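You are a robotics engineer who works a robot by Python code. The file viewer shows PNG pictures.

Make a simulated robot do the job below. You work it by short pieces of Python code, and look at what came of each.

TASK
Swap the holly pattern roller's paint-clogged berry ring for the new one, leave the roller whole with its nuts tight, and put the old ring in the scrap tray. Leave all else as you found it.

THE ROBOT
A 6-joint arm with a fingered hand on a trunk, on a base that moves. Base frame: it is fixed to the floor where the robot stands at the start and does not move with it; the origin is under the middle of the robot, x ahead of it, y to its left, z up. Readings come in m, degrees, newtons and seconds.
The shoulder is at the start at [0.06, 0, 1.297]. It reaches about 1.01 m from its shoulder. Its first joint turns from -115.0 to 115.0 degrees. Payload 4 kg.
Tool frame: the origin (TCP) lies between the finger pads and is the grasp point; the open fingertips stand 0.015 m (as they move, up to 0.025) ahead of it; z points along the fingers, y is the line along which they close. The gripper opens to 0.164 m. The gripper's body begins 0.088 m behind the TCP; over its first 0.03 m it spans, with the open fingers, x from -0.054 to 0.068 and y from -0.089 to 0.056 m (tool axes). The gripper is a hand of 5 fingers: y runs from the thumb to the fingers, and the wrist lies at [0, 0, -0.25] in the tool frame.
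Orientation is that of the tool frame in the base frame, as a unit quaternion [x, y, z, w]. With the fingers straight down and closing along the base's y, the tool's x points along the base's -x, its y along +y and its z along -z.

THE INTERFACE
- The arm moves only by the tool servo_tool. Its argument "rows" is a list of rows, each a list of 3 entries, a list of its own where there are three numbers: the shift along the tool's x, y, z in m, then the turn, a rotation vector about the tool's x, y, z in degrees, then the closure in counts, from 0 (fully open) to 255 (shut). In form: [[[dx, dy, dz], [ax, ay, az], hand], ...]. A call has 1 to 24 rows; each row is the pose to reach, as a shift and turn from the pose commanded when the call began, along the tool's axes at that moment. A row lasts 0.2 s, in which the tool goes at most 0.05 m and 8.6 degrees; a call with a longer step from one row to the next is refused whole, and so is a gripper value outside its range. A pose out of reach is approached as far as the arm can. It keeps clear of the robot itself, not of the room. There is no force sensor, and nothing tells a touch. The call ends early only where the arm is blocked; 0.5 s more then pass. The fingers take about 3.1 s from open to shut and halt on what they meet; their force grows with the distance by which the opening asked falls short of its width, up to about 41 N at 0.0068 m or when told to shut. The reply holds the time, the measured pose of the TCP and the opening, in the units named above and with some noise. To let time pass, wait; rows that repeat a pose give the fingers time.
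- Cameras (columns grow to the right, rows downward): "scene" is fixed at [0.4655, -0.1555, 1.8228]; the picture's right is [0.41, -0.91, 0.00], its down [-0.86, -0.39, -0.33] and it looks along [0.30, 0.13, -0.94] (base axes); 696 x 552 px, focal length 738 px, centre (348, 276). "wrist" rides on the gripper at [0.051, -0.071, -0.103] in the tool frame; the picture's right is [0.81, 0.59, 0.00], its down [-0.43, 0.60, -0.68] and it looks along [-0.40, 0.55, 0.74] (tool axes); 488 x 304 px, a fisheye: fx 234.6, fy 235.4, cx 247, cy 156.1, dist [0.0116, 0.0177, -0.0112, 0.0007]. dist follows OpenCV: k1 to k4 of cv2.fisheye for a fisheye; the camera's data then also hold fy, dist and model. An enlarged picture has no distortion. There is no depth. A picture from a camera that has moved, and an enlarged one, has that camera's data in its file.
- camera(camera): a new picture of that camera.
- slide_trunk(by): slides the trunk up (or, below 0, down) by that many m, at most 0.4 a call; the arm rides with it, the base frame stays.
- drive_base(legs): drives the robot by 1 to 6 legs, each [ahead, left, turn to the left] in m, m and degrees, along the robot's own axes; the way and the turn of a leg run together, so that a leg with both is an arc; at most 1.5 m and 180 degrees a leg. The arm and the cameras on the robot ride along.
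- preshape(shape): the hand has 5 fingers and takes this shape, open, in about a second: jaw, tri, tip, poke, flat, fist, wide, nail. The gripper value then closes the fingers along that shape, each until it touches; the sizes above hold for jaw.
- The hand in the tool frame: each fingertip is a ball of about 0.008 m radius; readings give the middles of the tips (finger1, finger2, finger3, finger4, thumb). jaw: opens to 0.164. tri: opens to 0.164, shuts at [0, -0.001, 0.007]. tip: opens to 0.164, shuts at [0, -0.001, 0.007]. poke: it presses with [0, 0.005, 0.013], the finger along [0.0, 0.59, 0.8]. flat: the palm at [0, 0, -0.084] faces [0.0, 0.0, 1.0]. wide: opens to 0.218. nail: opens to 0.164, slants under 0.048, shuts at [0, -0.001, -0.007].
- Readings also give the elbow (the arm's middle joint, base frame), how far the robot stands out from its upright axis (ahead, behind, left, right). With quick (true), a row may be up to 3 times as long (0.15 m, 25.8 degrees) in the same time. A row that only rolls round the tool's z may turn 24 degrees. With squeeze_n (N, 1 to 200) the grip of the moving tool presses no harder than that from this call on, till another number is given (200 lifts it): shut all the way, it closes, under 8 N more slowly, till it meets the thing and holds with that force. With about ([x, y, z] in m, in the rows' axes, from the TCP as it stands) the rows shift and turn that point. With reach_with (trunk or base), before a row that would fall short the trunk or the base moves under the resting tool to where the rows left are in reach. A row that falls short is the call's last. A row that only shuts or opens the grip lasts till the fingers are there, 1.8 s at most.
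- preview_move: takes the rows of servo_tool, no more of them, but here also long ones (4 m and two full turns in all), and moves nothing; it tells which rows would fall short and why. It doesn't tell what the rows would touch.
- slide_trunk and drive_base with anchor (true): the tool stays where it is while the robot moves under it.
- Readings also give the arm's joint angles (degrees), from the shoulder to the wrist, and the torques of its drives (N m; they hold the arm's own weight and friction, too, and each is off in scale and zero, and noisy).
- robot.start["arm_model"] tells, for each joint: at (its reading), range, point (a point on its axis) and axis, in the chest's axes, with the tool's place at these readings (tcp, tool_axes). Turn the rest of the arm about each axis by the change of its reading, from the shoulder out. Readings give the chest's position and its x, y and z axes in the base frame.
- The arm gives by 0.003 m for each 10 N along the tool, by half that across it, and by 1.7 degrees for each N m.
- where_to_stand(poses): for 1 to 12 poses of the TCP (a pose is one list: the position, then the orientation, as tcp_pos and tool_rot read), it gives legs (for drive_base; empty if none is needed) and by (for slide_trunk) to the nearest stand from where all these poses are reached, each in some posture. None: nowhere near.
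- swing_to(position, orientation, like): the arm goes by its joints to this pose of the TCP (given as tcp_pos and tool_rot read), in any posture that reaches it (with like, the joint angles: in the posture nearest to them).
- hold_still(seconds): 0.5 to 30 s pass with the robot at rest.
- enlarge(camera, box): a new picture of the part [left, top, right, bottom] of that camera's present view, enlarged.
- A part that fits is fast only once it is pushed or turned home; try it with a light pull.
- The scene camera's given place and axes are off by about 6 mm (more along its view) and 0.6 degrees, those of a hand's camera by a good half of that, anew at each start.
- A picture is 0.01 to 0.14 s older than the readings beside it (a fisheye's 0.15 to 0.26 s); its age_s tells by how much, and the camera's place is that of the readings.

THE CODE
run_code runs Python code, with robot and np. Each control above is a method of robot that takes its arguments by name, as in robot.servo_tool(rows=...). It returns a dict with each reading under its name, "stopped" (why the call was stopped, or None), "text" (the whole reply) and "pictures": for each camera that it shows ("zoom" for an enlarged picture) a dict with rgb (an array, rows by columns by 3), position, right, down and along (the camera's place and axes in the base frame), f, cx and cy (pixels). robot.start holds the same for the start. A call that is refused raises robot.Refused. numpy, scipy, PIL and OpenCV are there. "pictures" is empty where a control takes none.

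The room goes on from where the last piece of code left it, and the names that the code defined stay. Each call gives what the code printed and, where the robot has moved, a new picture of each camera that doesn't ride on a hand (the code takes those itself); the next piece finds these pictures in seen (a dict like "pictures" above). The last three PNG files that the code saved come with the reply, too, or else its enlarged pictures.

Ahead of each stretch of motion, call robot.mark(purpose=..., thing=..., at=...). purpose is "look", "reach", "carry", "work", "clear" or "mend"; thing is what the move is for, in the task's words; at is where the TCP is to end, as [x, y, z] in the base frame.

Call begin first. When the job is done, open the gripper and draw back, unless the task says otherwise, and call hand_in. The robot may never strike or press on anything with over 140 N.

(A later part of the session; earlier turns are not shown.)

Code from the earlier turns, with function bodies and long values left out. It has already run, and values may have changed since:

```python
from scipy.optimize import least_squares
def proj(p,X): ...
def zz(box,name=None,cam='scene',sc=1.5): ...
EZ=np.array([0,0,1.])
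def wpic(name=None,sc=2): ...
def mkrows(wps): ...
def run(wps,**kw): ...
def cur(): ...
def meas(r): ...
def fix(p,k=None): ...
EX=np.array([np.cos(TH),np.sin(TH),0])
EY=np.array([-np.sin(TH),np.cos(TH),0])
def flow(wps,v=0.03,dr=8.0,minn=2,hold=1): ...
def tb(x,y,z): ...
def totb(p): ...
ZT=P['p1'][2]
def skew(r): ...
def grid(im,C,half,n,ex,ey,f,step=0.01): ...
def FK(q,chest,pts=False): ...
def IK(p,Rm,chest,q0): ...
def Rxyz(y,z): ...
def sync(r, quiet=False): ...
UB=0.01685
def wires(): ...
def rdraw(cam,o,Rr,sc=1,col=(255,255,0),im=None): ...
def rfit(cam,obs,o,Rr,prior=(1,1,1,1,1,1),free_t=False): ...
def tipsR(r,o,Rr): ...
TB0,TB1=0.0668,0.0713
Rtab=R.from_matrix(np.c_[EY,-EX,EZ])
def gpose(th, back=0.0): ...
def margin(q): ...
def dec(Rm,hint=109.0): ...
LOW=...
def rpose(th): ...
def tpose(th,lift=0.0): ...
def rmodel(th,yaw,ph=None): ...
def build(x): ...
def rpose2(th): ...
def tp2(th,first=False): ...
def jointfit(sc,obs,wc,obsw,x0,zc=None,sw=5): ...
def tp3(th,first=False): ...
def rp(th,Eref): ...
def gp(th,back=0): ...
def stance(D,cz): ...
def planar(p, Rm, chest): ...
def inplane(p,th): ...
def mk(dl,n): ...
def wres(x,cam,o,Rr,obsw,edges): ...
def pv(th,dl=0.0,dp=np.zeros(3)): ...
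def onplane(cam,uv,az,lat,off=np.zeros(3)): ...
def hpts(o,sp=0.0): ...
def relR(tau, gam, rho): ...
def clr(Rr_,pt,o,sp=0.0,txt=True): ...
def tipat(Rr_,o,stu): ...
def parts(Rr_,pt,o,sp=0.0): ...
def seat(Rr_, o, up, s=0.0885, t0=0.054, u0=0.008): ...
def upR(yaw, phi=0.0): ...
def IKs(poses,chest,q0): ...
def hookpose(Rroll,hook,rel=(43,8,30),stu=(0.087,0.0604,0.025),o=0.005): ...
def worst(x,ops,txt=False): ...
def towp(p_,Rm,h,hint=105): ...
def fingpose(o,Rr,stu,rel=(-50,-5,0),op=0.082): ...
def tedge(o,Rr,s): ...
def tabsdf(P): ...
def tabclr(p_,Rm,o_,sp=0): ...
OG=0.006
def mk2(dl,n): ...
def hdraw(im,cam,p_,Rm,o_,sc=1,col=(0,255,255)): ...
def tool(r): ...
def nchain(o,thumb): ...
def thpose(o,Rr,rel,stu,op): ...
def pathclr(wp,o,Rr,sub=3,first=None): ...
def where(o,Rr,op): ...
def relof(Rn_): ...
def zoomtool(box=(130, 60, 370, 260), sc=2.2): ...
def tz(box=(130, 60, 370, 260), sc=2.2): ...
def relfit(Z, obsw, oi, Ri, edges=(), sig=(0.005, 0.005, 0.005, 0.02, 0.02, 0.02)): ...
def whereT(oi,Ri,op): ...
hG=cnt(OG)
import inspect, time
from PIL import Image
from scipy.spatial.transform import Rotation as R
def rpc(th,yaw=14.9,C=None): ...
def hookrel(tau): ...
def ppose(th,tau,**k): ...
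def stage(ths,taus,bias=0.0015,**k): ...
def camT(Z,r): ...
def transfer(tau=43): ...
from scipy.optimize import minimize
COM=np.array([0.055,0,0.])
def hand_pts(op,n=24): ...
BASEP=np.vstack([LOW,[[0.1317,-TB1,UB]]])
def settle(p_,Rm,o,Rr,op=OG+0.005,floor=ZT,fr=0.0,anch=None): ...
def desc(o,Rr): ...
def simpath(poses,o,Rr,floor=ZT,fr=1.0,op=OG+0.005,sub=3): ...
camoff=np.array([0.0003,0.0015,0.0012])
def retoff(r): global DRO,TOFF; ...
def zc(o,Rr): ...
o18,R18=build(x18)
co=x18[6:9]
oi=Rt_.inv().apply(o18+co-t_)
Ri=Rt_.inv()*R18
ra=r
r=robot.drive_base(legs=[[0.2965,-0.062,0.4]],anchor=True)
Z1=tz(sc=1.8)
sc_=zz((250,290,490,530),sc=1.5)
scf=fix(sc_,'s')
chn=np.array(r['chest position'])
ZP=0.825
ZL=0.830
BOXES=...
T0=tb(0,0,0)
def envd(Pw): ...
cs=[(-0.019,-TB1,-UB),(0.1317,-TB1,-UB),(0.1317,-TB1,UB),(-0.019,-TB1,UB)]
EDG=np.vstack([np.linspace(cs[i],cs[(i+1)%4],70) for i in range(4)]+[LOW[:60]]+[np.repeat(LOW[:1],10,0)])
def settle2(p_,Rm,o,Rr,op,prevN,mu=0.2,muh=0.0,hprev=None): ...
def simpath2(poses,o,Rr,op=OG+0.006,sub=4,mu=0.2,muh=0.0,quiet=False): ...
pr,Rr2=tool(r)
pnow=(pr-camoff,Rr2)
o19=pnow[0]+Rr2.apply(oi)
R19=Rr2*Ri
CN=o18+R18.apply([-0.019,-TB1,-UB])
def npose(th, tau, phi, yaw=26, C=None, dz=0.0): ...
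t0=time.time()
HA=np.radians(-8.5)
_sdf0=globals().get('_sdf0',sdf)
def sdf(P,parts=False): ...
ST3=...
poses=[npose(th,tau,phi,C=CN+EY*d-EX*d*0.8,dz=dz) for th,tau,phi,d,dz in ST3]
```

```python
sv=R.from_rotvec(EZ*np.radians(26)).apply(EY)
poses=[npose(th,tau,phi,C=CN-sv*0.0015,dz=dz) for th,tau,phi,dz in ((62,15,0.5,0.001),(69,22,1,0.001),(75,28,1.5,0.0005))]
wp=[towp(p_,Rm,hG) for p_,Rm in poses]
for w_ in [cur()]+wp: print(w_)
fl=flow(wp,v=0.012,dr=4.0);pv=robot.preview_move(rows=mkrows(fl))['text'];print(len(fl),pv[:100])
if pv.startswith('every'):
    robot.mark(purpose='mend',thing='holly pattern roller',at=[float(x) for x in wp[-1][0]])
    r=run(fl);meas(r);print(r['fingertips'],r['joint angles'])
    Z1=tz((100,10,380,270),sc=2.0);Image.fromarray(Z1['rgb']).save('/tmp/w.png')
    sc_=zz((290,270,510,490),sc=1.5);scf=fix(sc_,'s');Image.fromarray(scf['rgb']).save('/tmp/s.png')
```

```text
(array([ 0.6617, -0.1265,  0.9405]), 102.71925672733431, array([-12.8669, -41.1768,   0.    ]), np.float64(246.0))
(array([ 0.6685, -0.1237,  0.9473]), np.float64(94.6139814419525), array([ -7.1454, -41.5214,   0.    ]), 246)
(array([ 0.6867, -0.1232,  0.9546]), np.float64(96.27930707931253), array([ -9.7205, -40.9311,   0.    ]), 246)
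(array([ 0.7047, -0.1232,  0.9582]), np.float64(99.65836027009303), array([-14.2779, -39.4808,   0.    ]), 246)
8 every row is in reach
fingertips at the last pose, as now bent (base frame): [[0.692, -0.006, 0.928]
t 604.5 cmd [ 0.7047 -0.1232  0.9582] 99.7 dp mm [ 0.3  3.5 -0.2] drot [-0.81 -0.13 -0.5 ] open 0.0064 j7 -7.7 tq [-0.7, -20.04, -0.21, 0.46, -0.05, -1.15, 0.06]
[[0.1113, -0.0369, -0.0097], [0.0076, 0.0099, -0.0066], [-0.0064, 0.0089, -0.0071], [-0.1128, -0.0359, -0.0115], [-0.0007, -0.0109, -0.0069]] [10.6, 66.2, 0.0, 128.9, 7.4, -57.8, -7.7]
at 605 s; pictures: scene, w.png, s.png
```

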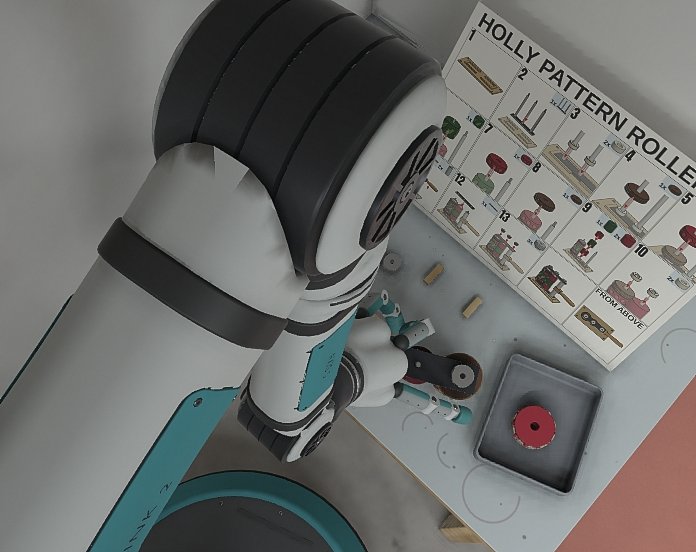

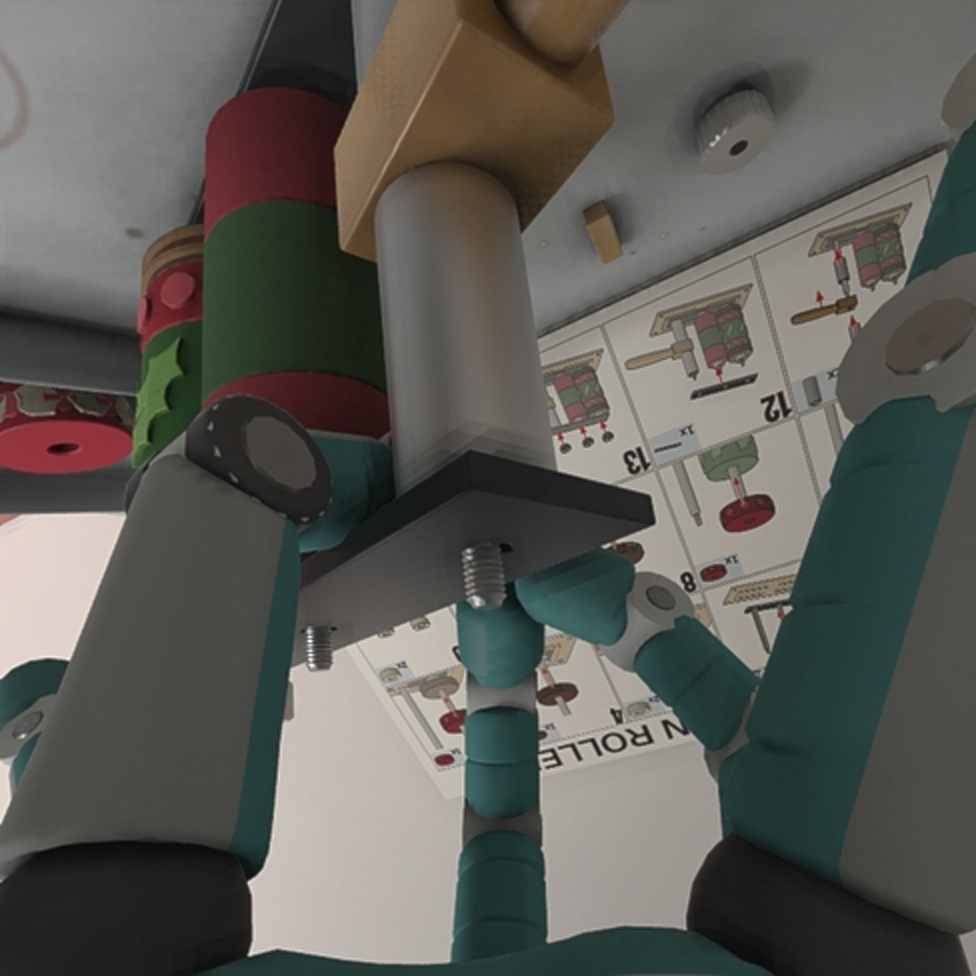

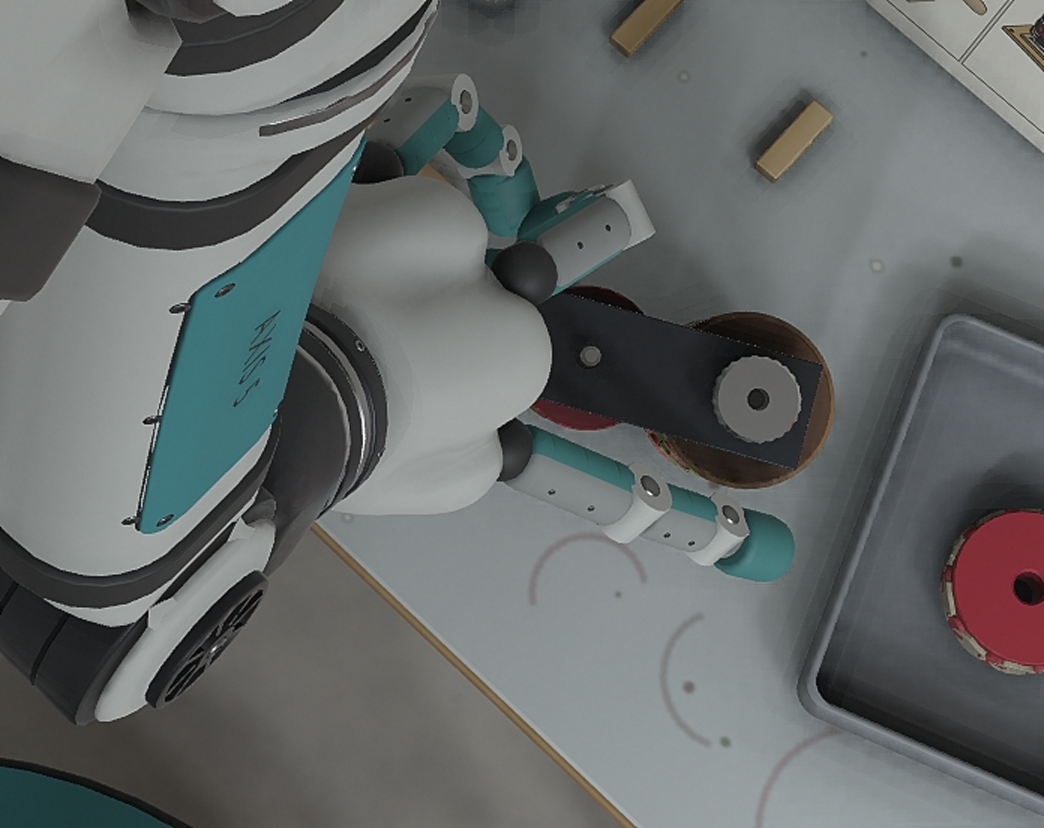

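```python
def fit2(obsS,obs1,x0,Z,zs=(0.004,0.0007),op=OG+0.005):
    global oi,Ri,co
    def zc(o,Rr):
        z=(Rr.apply(LOW)+o)[:,2];return [(z[62]-ZT)/zs[0],(z[:62].min()-ZT)/zs[1]]
    x=jointfit(scf,obsS,camT(Z,r),obs1,x0,zc=zc,sw=4);o,Rr=build(x);co=x[6:9]
    t_,Rt_=Z['tool'];Rt_=R.from_matrix(Rt_);oi=Rt_.inv().apply(o+co-t_);Ri=Rt_.inv()*Rr
    whereT(oi,Ri,op);print(desc(o,Rr),'far',totb(o+Rr.apply([0.1317,-TB1,-UB])).round(4),'near',totb(o+Rr.apply([-0.019,-TB1,-UB])).round(4))
    Image.fromarray(rdraw(scf,o,Rr)).save('/tmp/s.png');return x,o,Rr
obsS=[((0,0.0879,0),(758,399)),((0.0524,0.0802,0),(590,356)),((-0.019,0.0713,UB),(822,364)),((-0.019,0.0713,-UB),(796,468))]
obs1=[((0.1317,0.0713,-UB),(470,487)),((0.1317,0.0668,-UB),(472,451)),((0.1317,0.0713,UB),(654,522)),((0.1317,0.0668,UB),(649,494)),((0.1127,0.0802,0),(485,600)),((0.0524,0.0802,0),(319,665))]
x20,o20,R20=fit2(obsS,obs1,np.r_[0.04,-0.28,np.radians([75,28,0]),0.89,0,0.002,0.001],Z1)
Zw=tz((60,0,440,260),sc=2.0);Image.fromarray(rdraw(Zw,oi,Ri)).save('/tmp/w.png')
```

```text
cost 4.3 [ 0.0432 -0.2867] th,yaw,ph [77.54 33.16 -5.22] z 0.8917 cam off [-0.8  0.2 -0.1]
rel [30.8 18.7 12.6] {'f1': [193.7, 25.3, 30.3], 'f2': [89.7, 69.4, 39.8], 'f3': [73.9, 73.2, 34.4], 'f4': [-12.0, 73.6, -39.5], 'th': [87.1, 56.8, 11.6]}
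f1 han 25.9 | f2 top 13.4 | f3 top 8.2 | f4 top 13.2 | th tube -0.9 top 0.5 ink 4.0
yaw 28.1 phi 1.1 th 77.6 far [-0.0204 -0.1697  0.8211] near [ 0.0505 -0.3027  0.8181]
at 605 s; pictures: s.png, w.png
```

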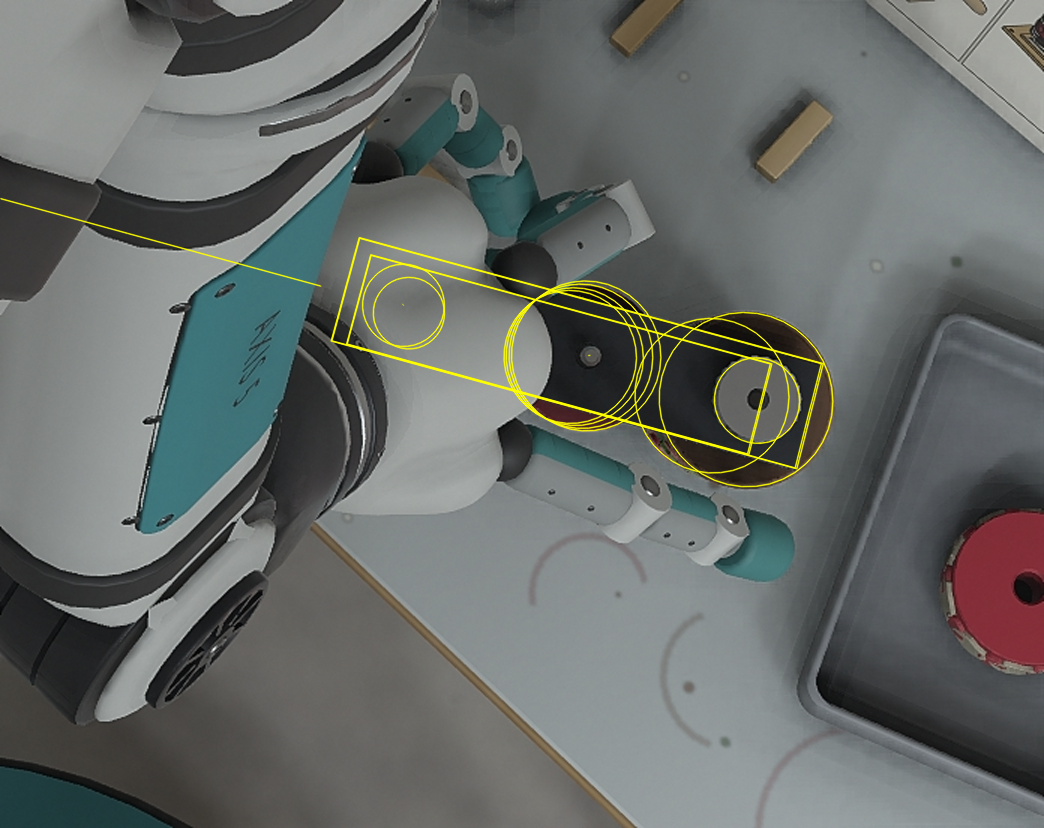

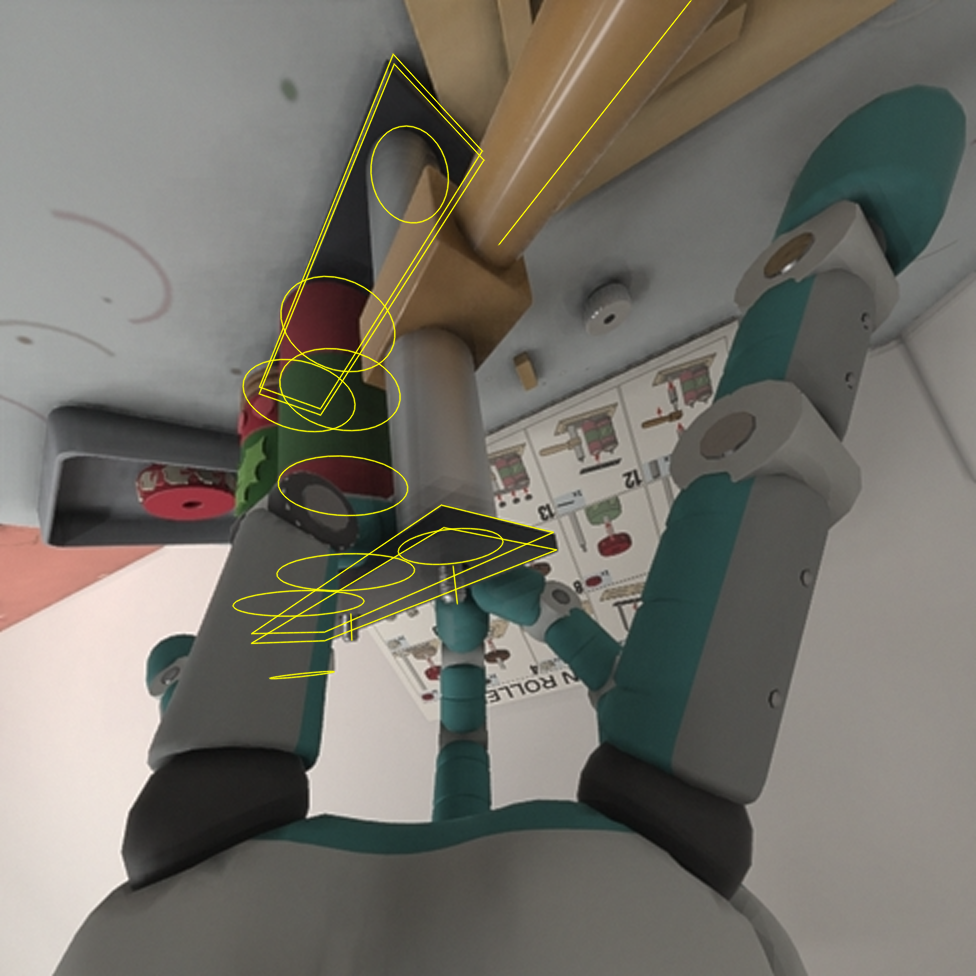

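```python
camoff=np.array([-0.0003,0.0008,0.0005]);retoff(r)
CN=o20+R20.apply([-0.019,-TB1,-UB]);sv=R.from_rotvec(EZ*np.radians(28)).apply(EY)
poses=[npose(th,tau,phi,yaw=28,C=CN-sv*0.0015,dz=dz) for th,tau,phi,dz in ((84,36,1.2,0),(90.5,43,1.4,0),(91,43,6,0.001))]
pr,Rr2=tool(r);pnow=(pr-camoff,Rr2)
res=simpath2([pnow]+poses,o20,R20,mu=0.15,muh=0.3)
wp=[towp(p_,Rm,hG) for p_,Rm in poses]
for w_ in [cur()]+wp: print(w_)
fl=flow(wp,v=0.009,dr=4.0);pv=robot.preview_move(rows=mkrows(fl))['text'];print(len(fl),pv[:100])
```

```text
TOFF [ 0.6  2.7 -0.7] DRO [-0.81 -0.13 -0.5 ]
yaw 27.2 phi 1.6 th 78.3 rel [32. 18. 13.] th [88. 55. 10.] far [-0.0056 -0.1609  0.826 ] near [ 0.0632 -0.2949  0.8217] 
       [] ['th-tube 0.0', 'th-top 3.8'] {(0, -2, -2): 5.2, (1, 13, -1): 7.0}
yaw 27.0 phi 2.5 th 89.4 rel [42. 19. 22.] th [89. 57.  6.] far [-0.0052 -0.1617  0.825 ] near [ 0.0631 -0.2959  0.8185] 
       [] ['th-tube 0.8', 'th-top 1.9'] {(0, -2, -2): 3.8, (1, 13, 0): 0.9, (1, 12, 2): 5.2}
yaw 26.5 phi 2.6 th 90.0 rel [43. 15. 31.] th [88. 56. 24.] far [-0.0045 -0.16    0.8253] near [ 0.0628 -0.2947  0.8184] 
       ['th1-tube 1.2'] ['th-top 3.9'] {(0, -2, -2): 1.8, (0, -2, 2): 0.9, (0, -2, 0): 0.9, (1, 12, 2): 5.4}
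yaw 26.3 phi 5.2 th 90.1 rel [42. 15. 30.] th [83. 61. 25.] far [-0.004  -0.1598  0.8319] near [ 0.0625 -0.2943  0.8184] 
       ['th0-top 2.6', 'th1-top 4.4'] ['th-ink 0.7'] {(0, -2, 2): 1.8, (0, -2, 0): 0.3}
(array([ 0.7047, -0.1232,  0.9582]), 99.65836027009303, array([-14.2779, -39.4808,   0.    ]), np.float64(246.0))
(array([ 0.7253, -0.1204,  0.9586]), np.float64(94.37271586096237), array([-23.1921, -37.7264,   0.    ]), 246)
(array([ 0.7451, -0.1159,  0.9577]), np.float64(87.07204460531077), array([-28.8346, -39.1866,   0.    ]), 246)
(array([ 0.748 , -0.127 ,  0.9662]), np.float64(88.3273707154778), array([-24.9135, -37.6016,   0.    ]), 246)
9 every row is in reach
fingertips at the last pose, as now bent (base frame): [[0.723, -0.024, 0.907]
at 605 s; pictures: scene
```

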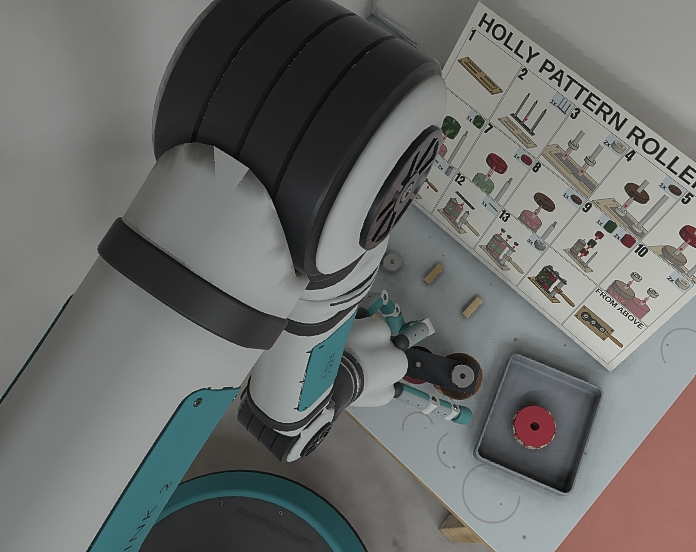

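```python
poses=[npose(th,tau,phi,yaw=28,C=CN-sv*ds,dz=dz) for th,tau,phi,dz,ds in ((84,36,1.2,0,0.003),(90.5,43,1.6,0,0.0035),(91,43,6,0.001,0.0))]
wp=[towp(p_,Rm,hG) for p_,Rm in poses]
fl=flow(wp,v=0.009,dr=4.0)
robot.mark(purpose='mend',thing='holly pattern roller',at=[float(x) for x in wp[-1][0]])
r=run(fl);meas(r);print(r['fingertips'],r['joint angles'])
Z1=tz((100,0,380,260),sc=2.0);Image.fromarray(Z1['rgb']).save('/tmp/w.png')
sc_=zz((310,240,530,460),sc=1.5);scf=fix(sc_,'s');Image.fromarray(scf['rgb']).save('/tmp/s.png')
```

```text
t 606.5 cmd [ 0.7478 -0.1255  0.9662] 88.3 dp mm [-1.   2.3  1. ] drot [-1.19 -0.26 -0.07] open 0.0065 j7 -29.4 tq [0.1, -22.36, -0.26, -0.69, -0.03, -1.83, -0.03]
[[0.1113, -0.0369, -0.0097], [0.0076, 0.0099, -0.0066], [-0.0064, 0.0089, -0.0071], [-0.1128, -0.0359, -0.0115], [-0.0004, -0.0122, -0.0064]] [2.2, 65.7, 0.0, 122.7, 27.2, -53.6, -29.4]
at 607 s; pictures: scene, w.png, s.png
```

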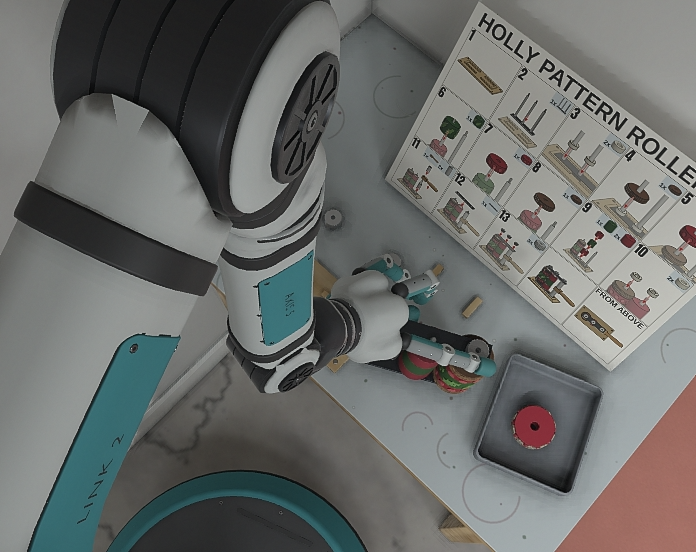

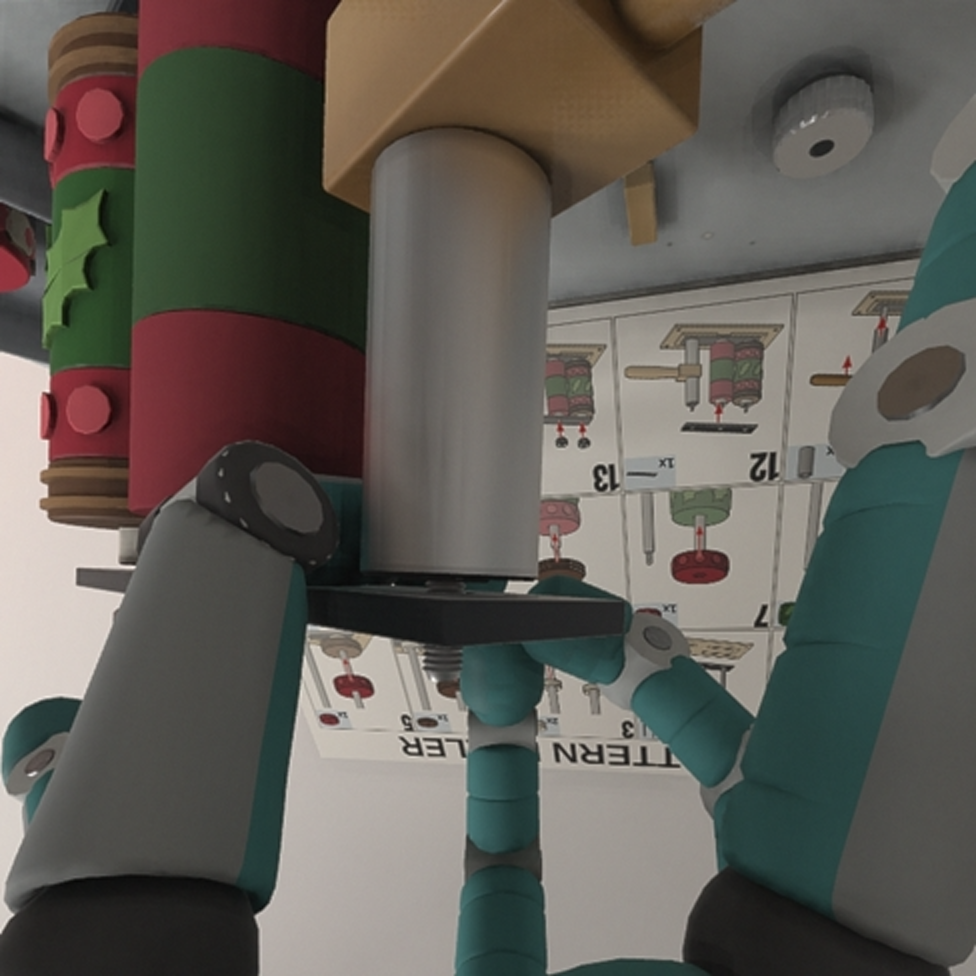

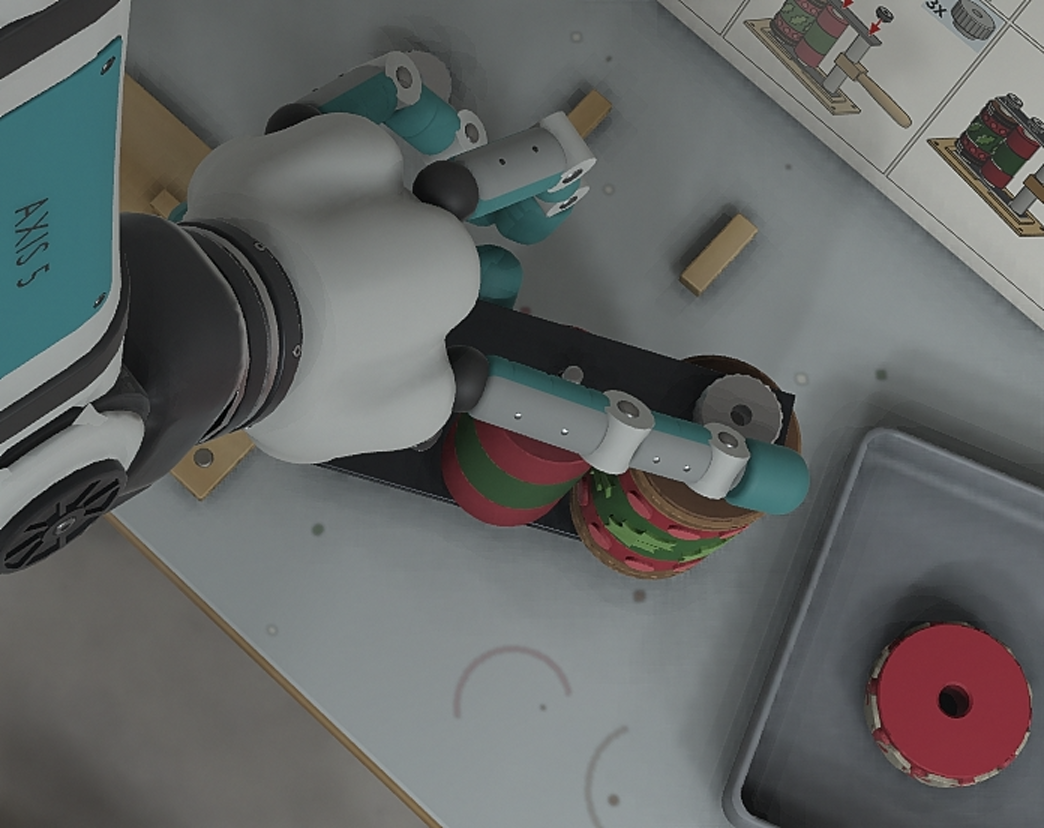

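```python
obsS=[((0,0.0879,0),(740,414)),((0.0524,0.0802,0),(571,375)),((-0.019,0.0713,UB),(795,394))]
obs1=[((0.1317,0.0733,-UB),(440,645)),((0.1317,0.0688,-UB),(440,601)),((0.1317,0.0733,UB),(624,632)),((0.1317,0.0688,UB),(624,601)),((-0.019,0.0668,-UB),(76,570)),((0.1127,0.0802,0),(448,686))]
def fit3(obsS,obs1,o0,R0_,Z,edges=(),zc=None,op=OG+0.006,show=True):
    global oi,Ri,co
    wc=camT(Z,r);Ps=np.array([a for a,b in obsS]).reshape(-1,3);us=np.array([b for a,b in obsS],float).reshape(-1,2);Pw=np.array([a for a,b in obs1]);uw=np.array([b for a,b in obs1],float)
    def pose(x): return o0+x[:3],R.from_rotvec(x[3:6])*R0_
    def res(x):
        o,Rr=pose(x);e=list(((proj(wc,Rr.apply(Pw)+o+x[6:9])-uw)/4).ravel())+list((x[6:9]-camoff)/0.0012)+list(x[:3]/0.02)+list(x[3:6]/0.2)
        if len(Ps): e+=list(((proj(scf,Rr.apply(Ps)+o)-us)/3).ravel())
        for cam,A,B,px in edges:
            A_,B_=proj(scf,Rr.apply([A,B])+o) if cam=='s' else proj(wc,Rr.apply([A,B])+o+x[6:9]);n_=np.array([-(B_-A_)[1],(B_-A_)[0]]);n_/=np.linalg.norm(n_);e.append((np.array(px)-A_)@n_/2)
        if zc: e+=list(zc(o,Rr))
        return np.array(e)
    so=least_squares(res,np.r_[np.zeros(6),camoff],x_scale=0.001,loss='soft_l1');o,Rr=pose(so.x);co=so.x[6:9];print('cost %.1f'%so.cost,'co',(co*1000).round(1))
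    t_,Rt_=Z['tool'];Rt_=R.from_matrix(Rt_);oi=Rt_.inv().apply(o+co-t_);Ri=Rt_.inv()*Rr
    whereT(oi,Ri,op);print(desc(o,Rr),'far',totb(o+Rr.apply([0.1317,-TB1,0])).round(4),'near',totb(o+Rr.apply([-0.019,-TB1,0])).round(4))
    if show: Image.fromarray(rdraw(scf,o,Rr)).save('/tmp/s.png')
    return o,Rr
ed=[('s',(0,-TB0,-UB),(0.1,-TB0,-UB),(330,464)),('s',(0,-TB0,-UB),(0.1,-TB0,-UB),(560,530)),('s',(0,0.0713,UB),(0.06,0.0723,UB),(540,314))]
zt=lambda o,Rr:[((Rr.apply(BASEP)+o)[:,2].min()-ZT)/0.0007]
o21,R21=fit3(obsS,obs1,*res[-1],Z1,ed,zt)
Zw=tz((0,0,488,304),sc=2.0);Image.fromarray(rdraw(Zw,oi,Ri)).save('/tmp/w.png')
```

```text
cost 5.4 co [-0.9  0.8  2. ]
rel [41.9 16.4 28.3] {'f1': [177.4, 1.0, 37.0], 'f2': [94.0, 76.3, 51.7], 'f3': [79.1, 84.7, 47.3], 'f4': [-10.6, 106.5, -18.3], 'th': [84.0, 62.8, 24.6]}
f1 han 19.7 | f2 top 25.7 | f3 top 23.8 | f4 nut0 10.3 | th top -2.9 ink 0.8 tube 1.4
yaw 27.9 phi 4.1 th 90.0 far [-0.0039 -0.1634  0.8297] near [ 0.0664 -0.2963  0.8189]
at 607 s; pictures: s.png, w.png
```

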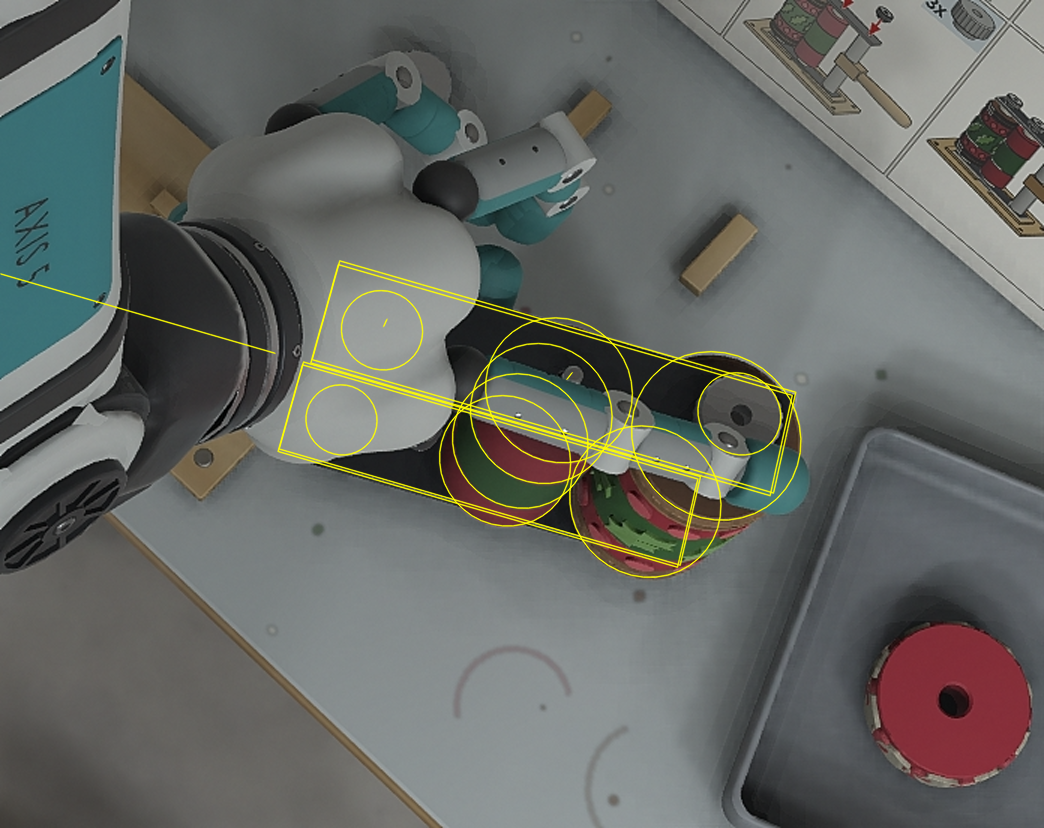

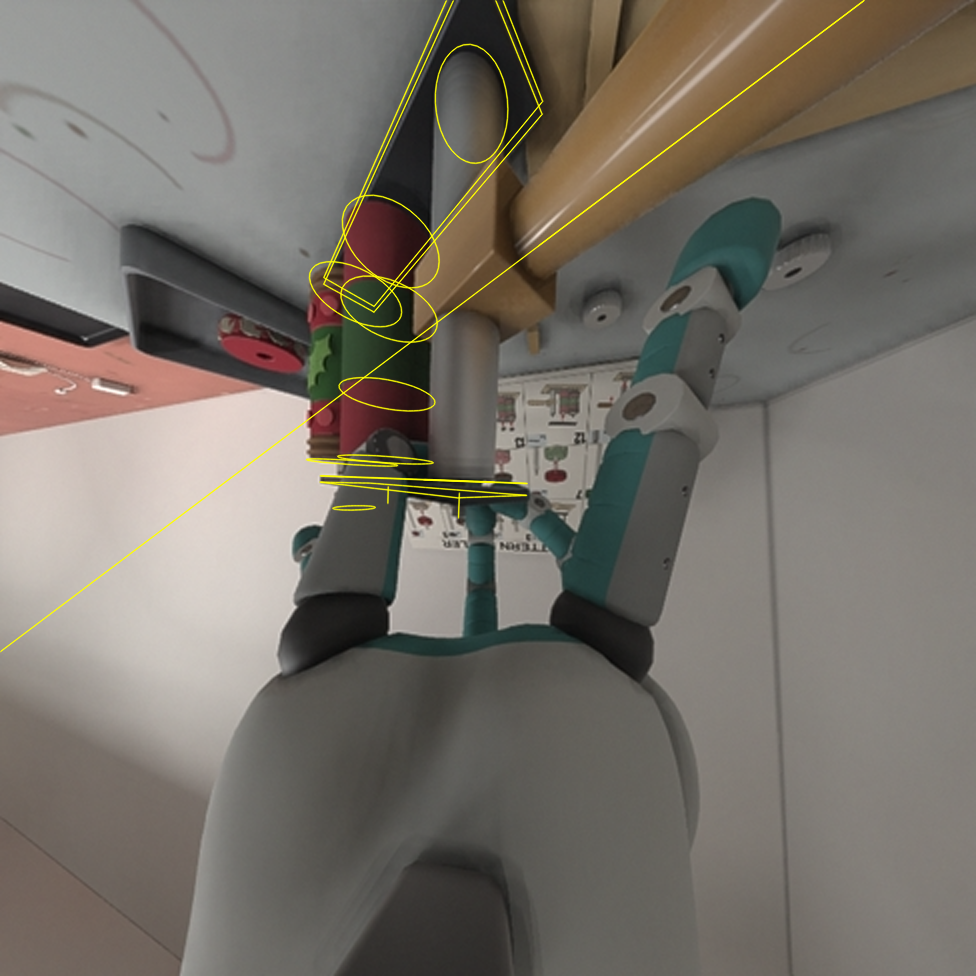

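```python
camoff=np.array([-0.0005,0.0008,0.001]);retoff(r)
pr,Rr2=tool(r);pnow=(pr-camoff,Rr2)
RelR=R21.inv()*Rr2;RelP=R21.inv().apply(pnow[0]-o21)
NE=np.array([-0.019,-TB1,0]);N21=o21+R21.apply(NE)
def carry(yaw,phi,N,th=90):
    Rr=R.from_rotvec(EZ*np.radians(yaw))*R.from_rotvec(EX*np.radians(phi))*R.from_rotvec(EY*np.radians(th))*Rtab;o=np.array(N)-Rr.apply(NE)
    return o+Rr.apply(RelP),Rr*RelR
poses=[carry(28,phi,N21+sv*d+EZ*dz) for phi,d,dz in ((10,0.006,0),(16,0.013,0.0003),(21,0.02,0.0006))]
wp=[towp(p_,Rm,hG,hint=90) for p_,Rm in poses]
for w_ in [cur()]+wp: print(w_)
fl=flow(wp,v=0.009,dr=4.0);pv=robot.preview_move(rows=mkrows(fl))['text'];print(len(fl),pv[:100])
if pv.startswith('every'):
    robot.mark(purpose='mend',thing='holly pattern roller',at=[float(x) for x in wp[-1][0]])
    r=run(fl);meas(r);print(r['fingertips'],r['joint angles'])
    Z0=Z1;Z1=tz((100,0,380,260),sc=2.0);Image.fromarray(Z1['rgb']).save('/tmp/w.png')
    sc_=zz((310,240,530,460),sc=1.5);scf=fix(sc_,'s');Image.fromarray(scf['rgb']).save('/tmp/s.png')
```

```text
TOFF [-0.5  1.5  0. ] DRO [-1.19 -0.26 -0.07]
(array([ 0.7478, -0.1255,  0.9662]), 88.3273707154778, array([-24.9135, -37.6016,   0.    ]), np.float64(246.0))
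(array([ 0.7492, -0.1348,  0.9746]), np.float64(89.98565556647945), array([-19.8102, -36.2629,   0.    ]), 246)
(array([ 0.7507, -0.1444,  0.982 ]), np.float64(91.76048122880505), array([-14.6114, -34.9856,   0.    ]), 246)
(array([ 0.7518, -0.1517,  0.9868]), np.float64(93.21380960354912), array([-10.2503, -34.0063,   0.    ]), 246)
6 every row is in reach
fingertips at the last pose, as now bent (base frame): [[0.724, -0.036, 0.96],
t 608.0 cmd [ 0.7518 -0.1517  0.9868] 93.2 dp mm [-0.8  2.8  1.3] drot [-1.16 -0.32 -0.58] open 0.0064 j7 -14.1 tq [-0.44, -22.71, -0.21, -2.48, -0.18, -1.6, -0.03]
[[0.1113, -0.0369, -0.0097], [0.0076, 0.0099, -0.0066], [-0.0064, 0.0089, -0.0071], [-0.1128, -0.0359, -0.0115], [0.0003, -0.0118, -0.0055]] [15.7, 57.4, 0.0, 124.8, 1.4, -39.1, -14.1]
at 608 s; pictures: scene, w.png, s.png
```

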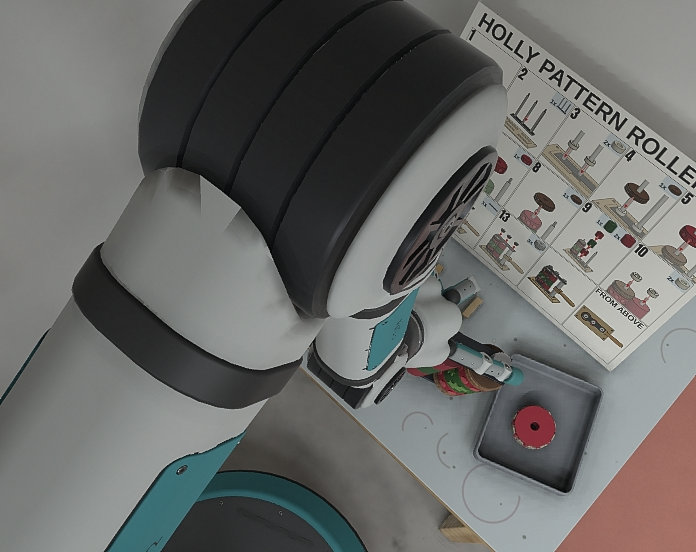

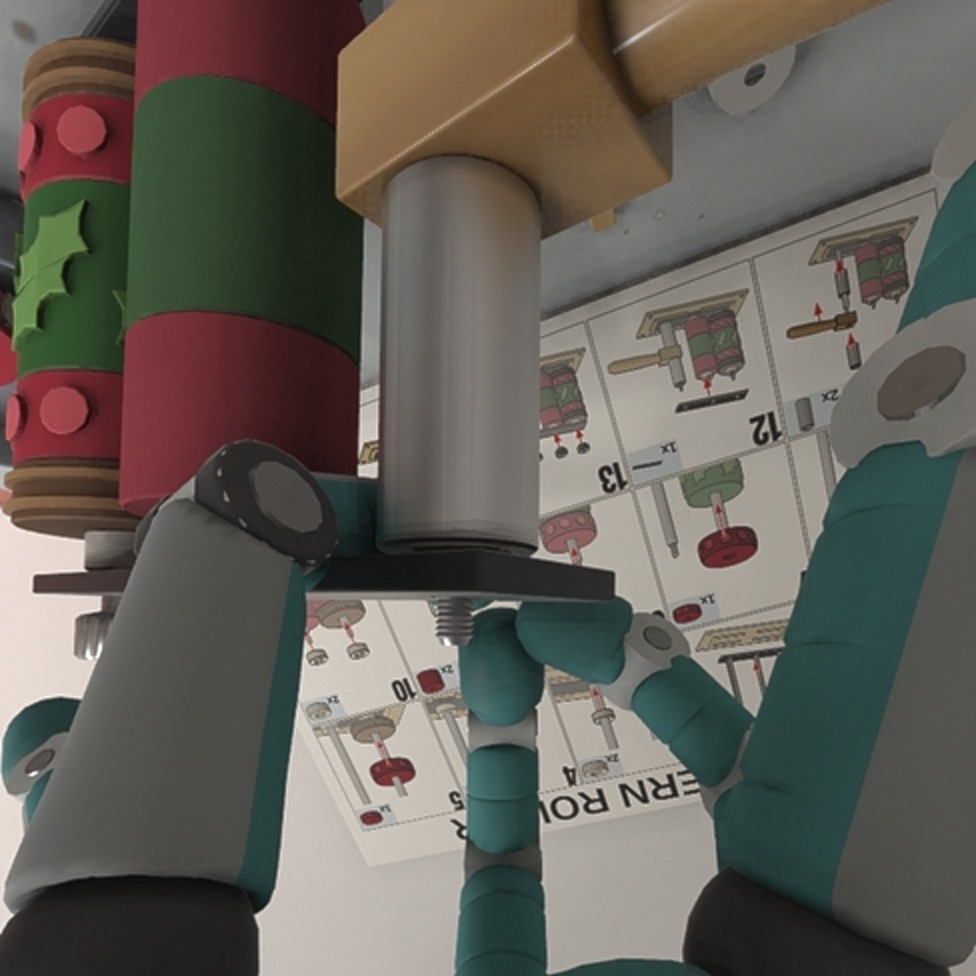

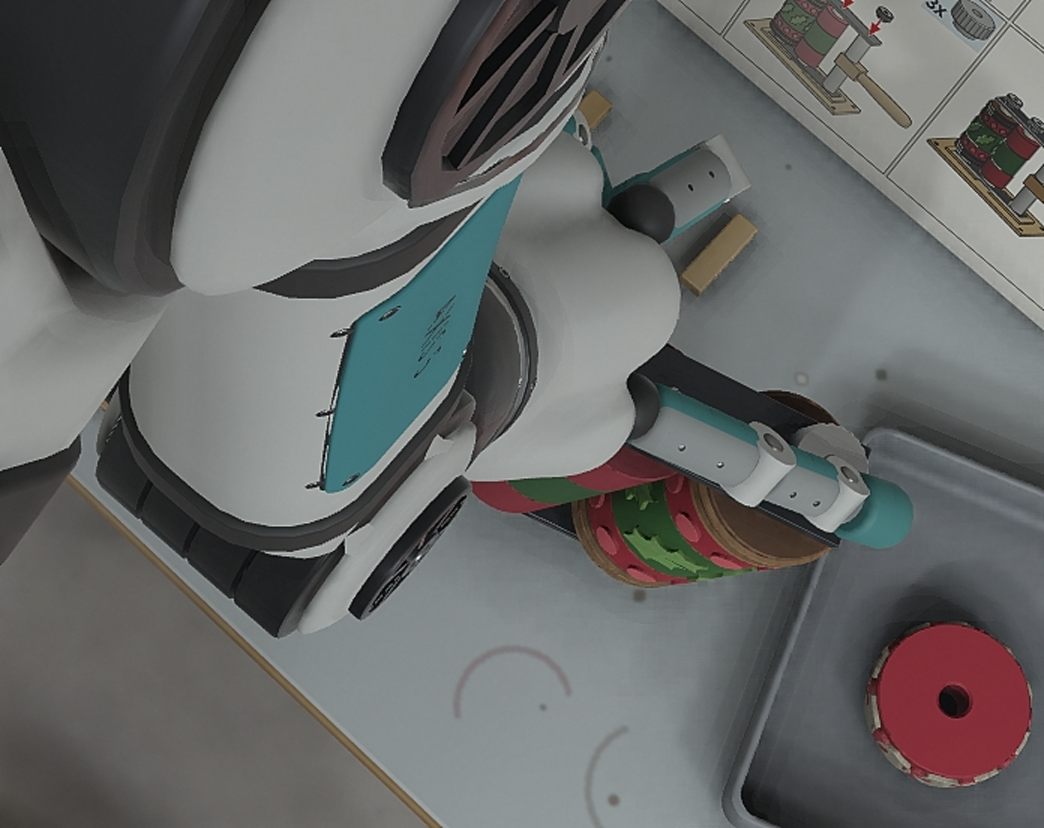

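```python
retoff(r)
poses=[carry(27,phi,N21+sv*d+EZ*dz) for phi,d,dz in ((25,0.028,0.002),(28,0.036,0.010),(28,0.04,0.032))]
wp=[towp(p_,Rm,hG,hint=90) for p_,Rm in poses]
for w_ in [cur()]+wp: print(w_)
fl=flow(wp,v=0.006,dr=3.0);pv=robot.preview_move(rows=mkrows(fl))['text'];print(len(fl),pv[:100])
if pv.startswith('every'):
    robot.mark(purpose='mend',thing='holly pattern roller',at=[float(x) for x in wp[-1][0]])
    r=run(fl);meas(r);print(r['fingertips'],r['joint angles'])
    Z0=Z1;Z1=tz((100,0,380,260),sc=2.0);Image.fromarray(Z1['rgb']).save('/tmp/w.png')
    sc_=zz((310,240,530,460),sc=1.5);scf=fix(sc_,'s');Image.fromarray(scf['rgb']).save('/tmp/s.png')
    wpic('/tmp/f.png')
```

```text
TOFF [-0.3  2.   0.3] DRO [-1.16 -0.32 -0.58]
(array([ 0.7518, -0.1517,  0.9868]), 93.21380960354912, array([-10.2503, -34.0063,   0.    ]), np.float64(246.0))
(array([ 0.7528, -0.1567,  0.9905]), np.float64(95.8497321210466), array([ -7.2555, -33.1935,   0.    ]), 246)
(array([ 0.7528, -0.1576,  1.    ]), np.float64(96.70774480002738), array([ -4.6108, -32.7242,   0.    ]), 246)
(array([ 0.7522, -0.1537,  1.022 ]), np.float64(96.70774480002738), array([ -4.6108, -32.7242,   0.    ]), 246)
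9 every row is in reach
fingertips at the last pose, as now bent (base frame): [[0.727, -0.034, 1.01],
t 610.3 cmd [ 0.7522 -0.1537  1.022 ] 96.7 dp mm [-1.8  3.5  1.3] drot [-1.66 -0.32 -0.67] open 0.0053 j7 -1.7 tq [-0.3, -23.75, -0.01, -3.57, -0.15, -1.55, 0.11]
[[0.112, -0.0359, -0.0105], [0.0088, 0.0087, -0.0069], [-0.0074, 0.0099, -0.0077], [-0.1128, -0.0359, -0.0115], [0.0006, -0.0143, -0.0026]] [19.5, 50.6, 0.0, 127.3, -11.4, -32.6, -1.7]
at 611 s; pictures: scene, w.png, s.png, f.png
```

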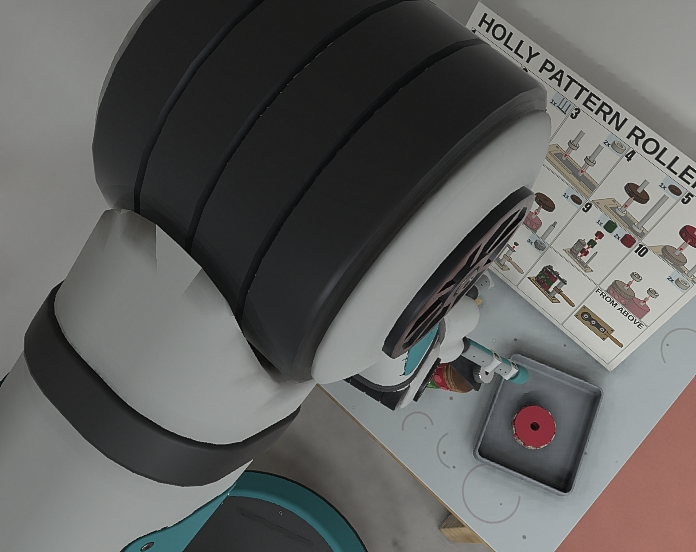

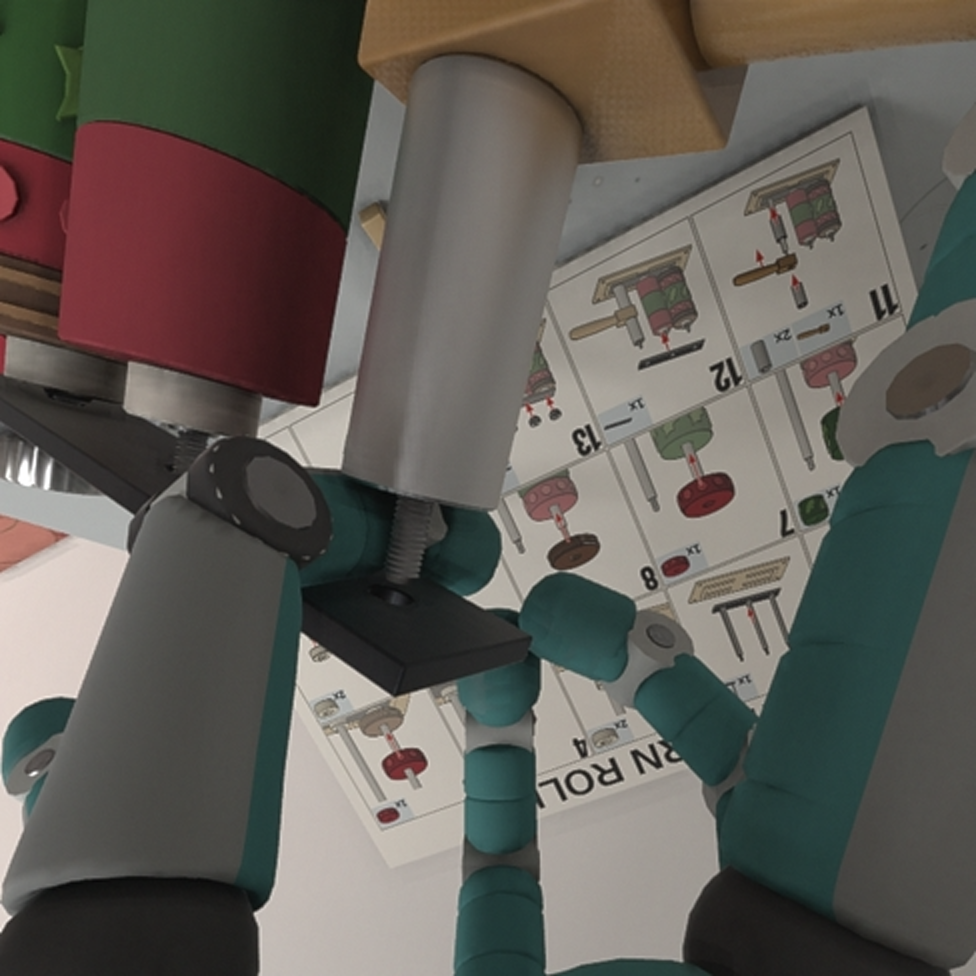

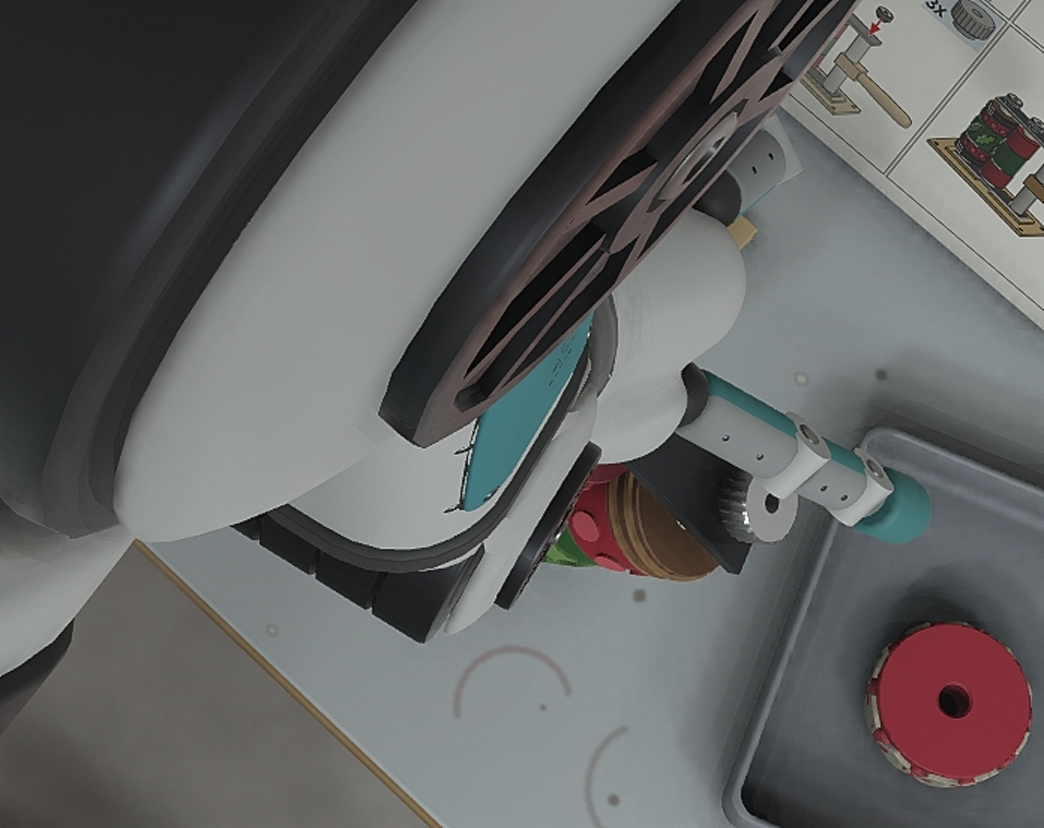

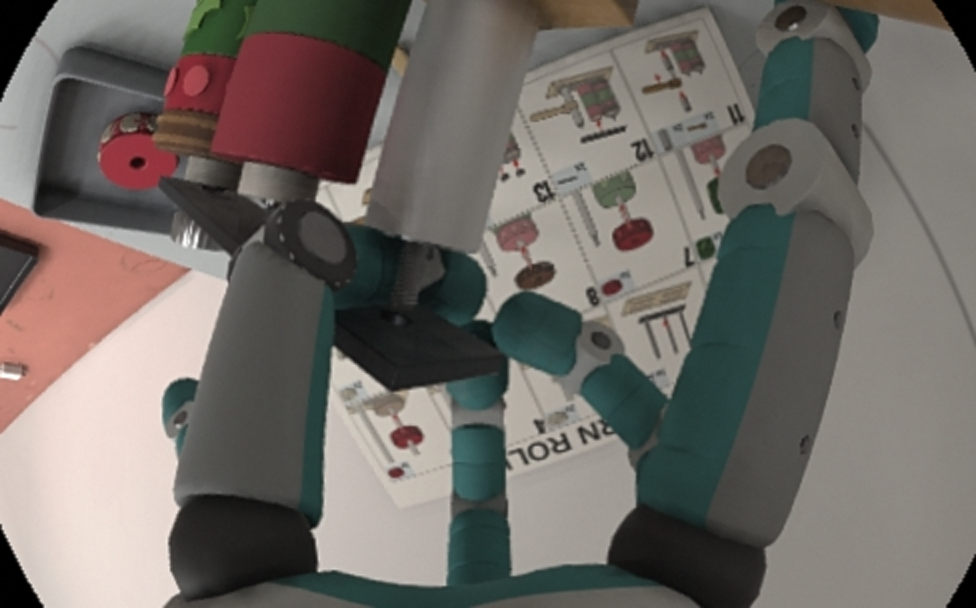

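```python
Za=Z1;Zb=tz((100,0,380,260),sc=2.0);print(Za.get('age_s'),Zb.get('age_s'))
Image.fromarray(np.hstack([Za['rgb'][300:800,100:650],Zb['rgb'][300:800,100:650]])).save('/tmp/w.png')
Zc=tz((70,70,200,160),sc=2.0);Image.fromarray(Zc['rgb']).save('/tmp/f.png')
Zw=tz((0,0,488,304),sc=2.0);Image.fromarray(Zw['rgb']).save('/tmp/g.png')
```

```text
0.197 0.179
at 611 s; pictures: w.png, f.png, g.png
```

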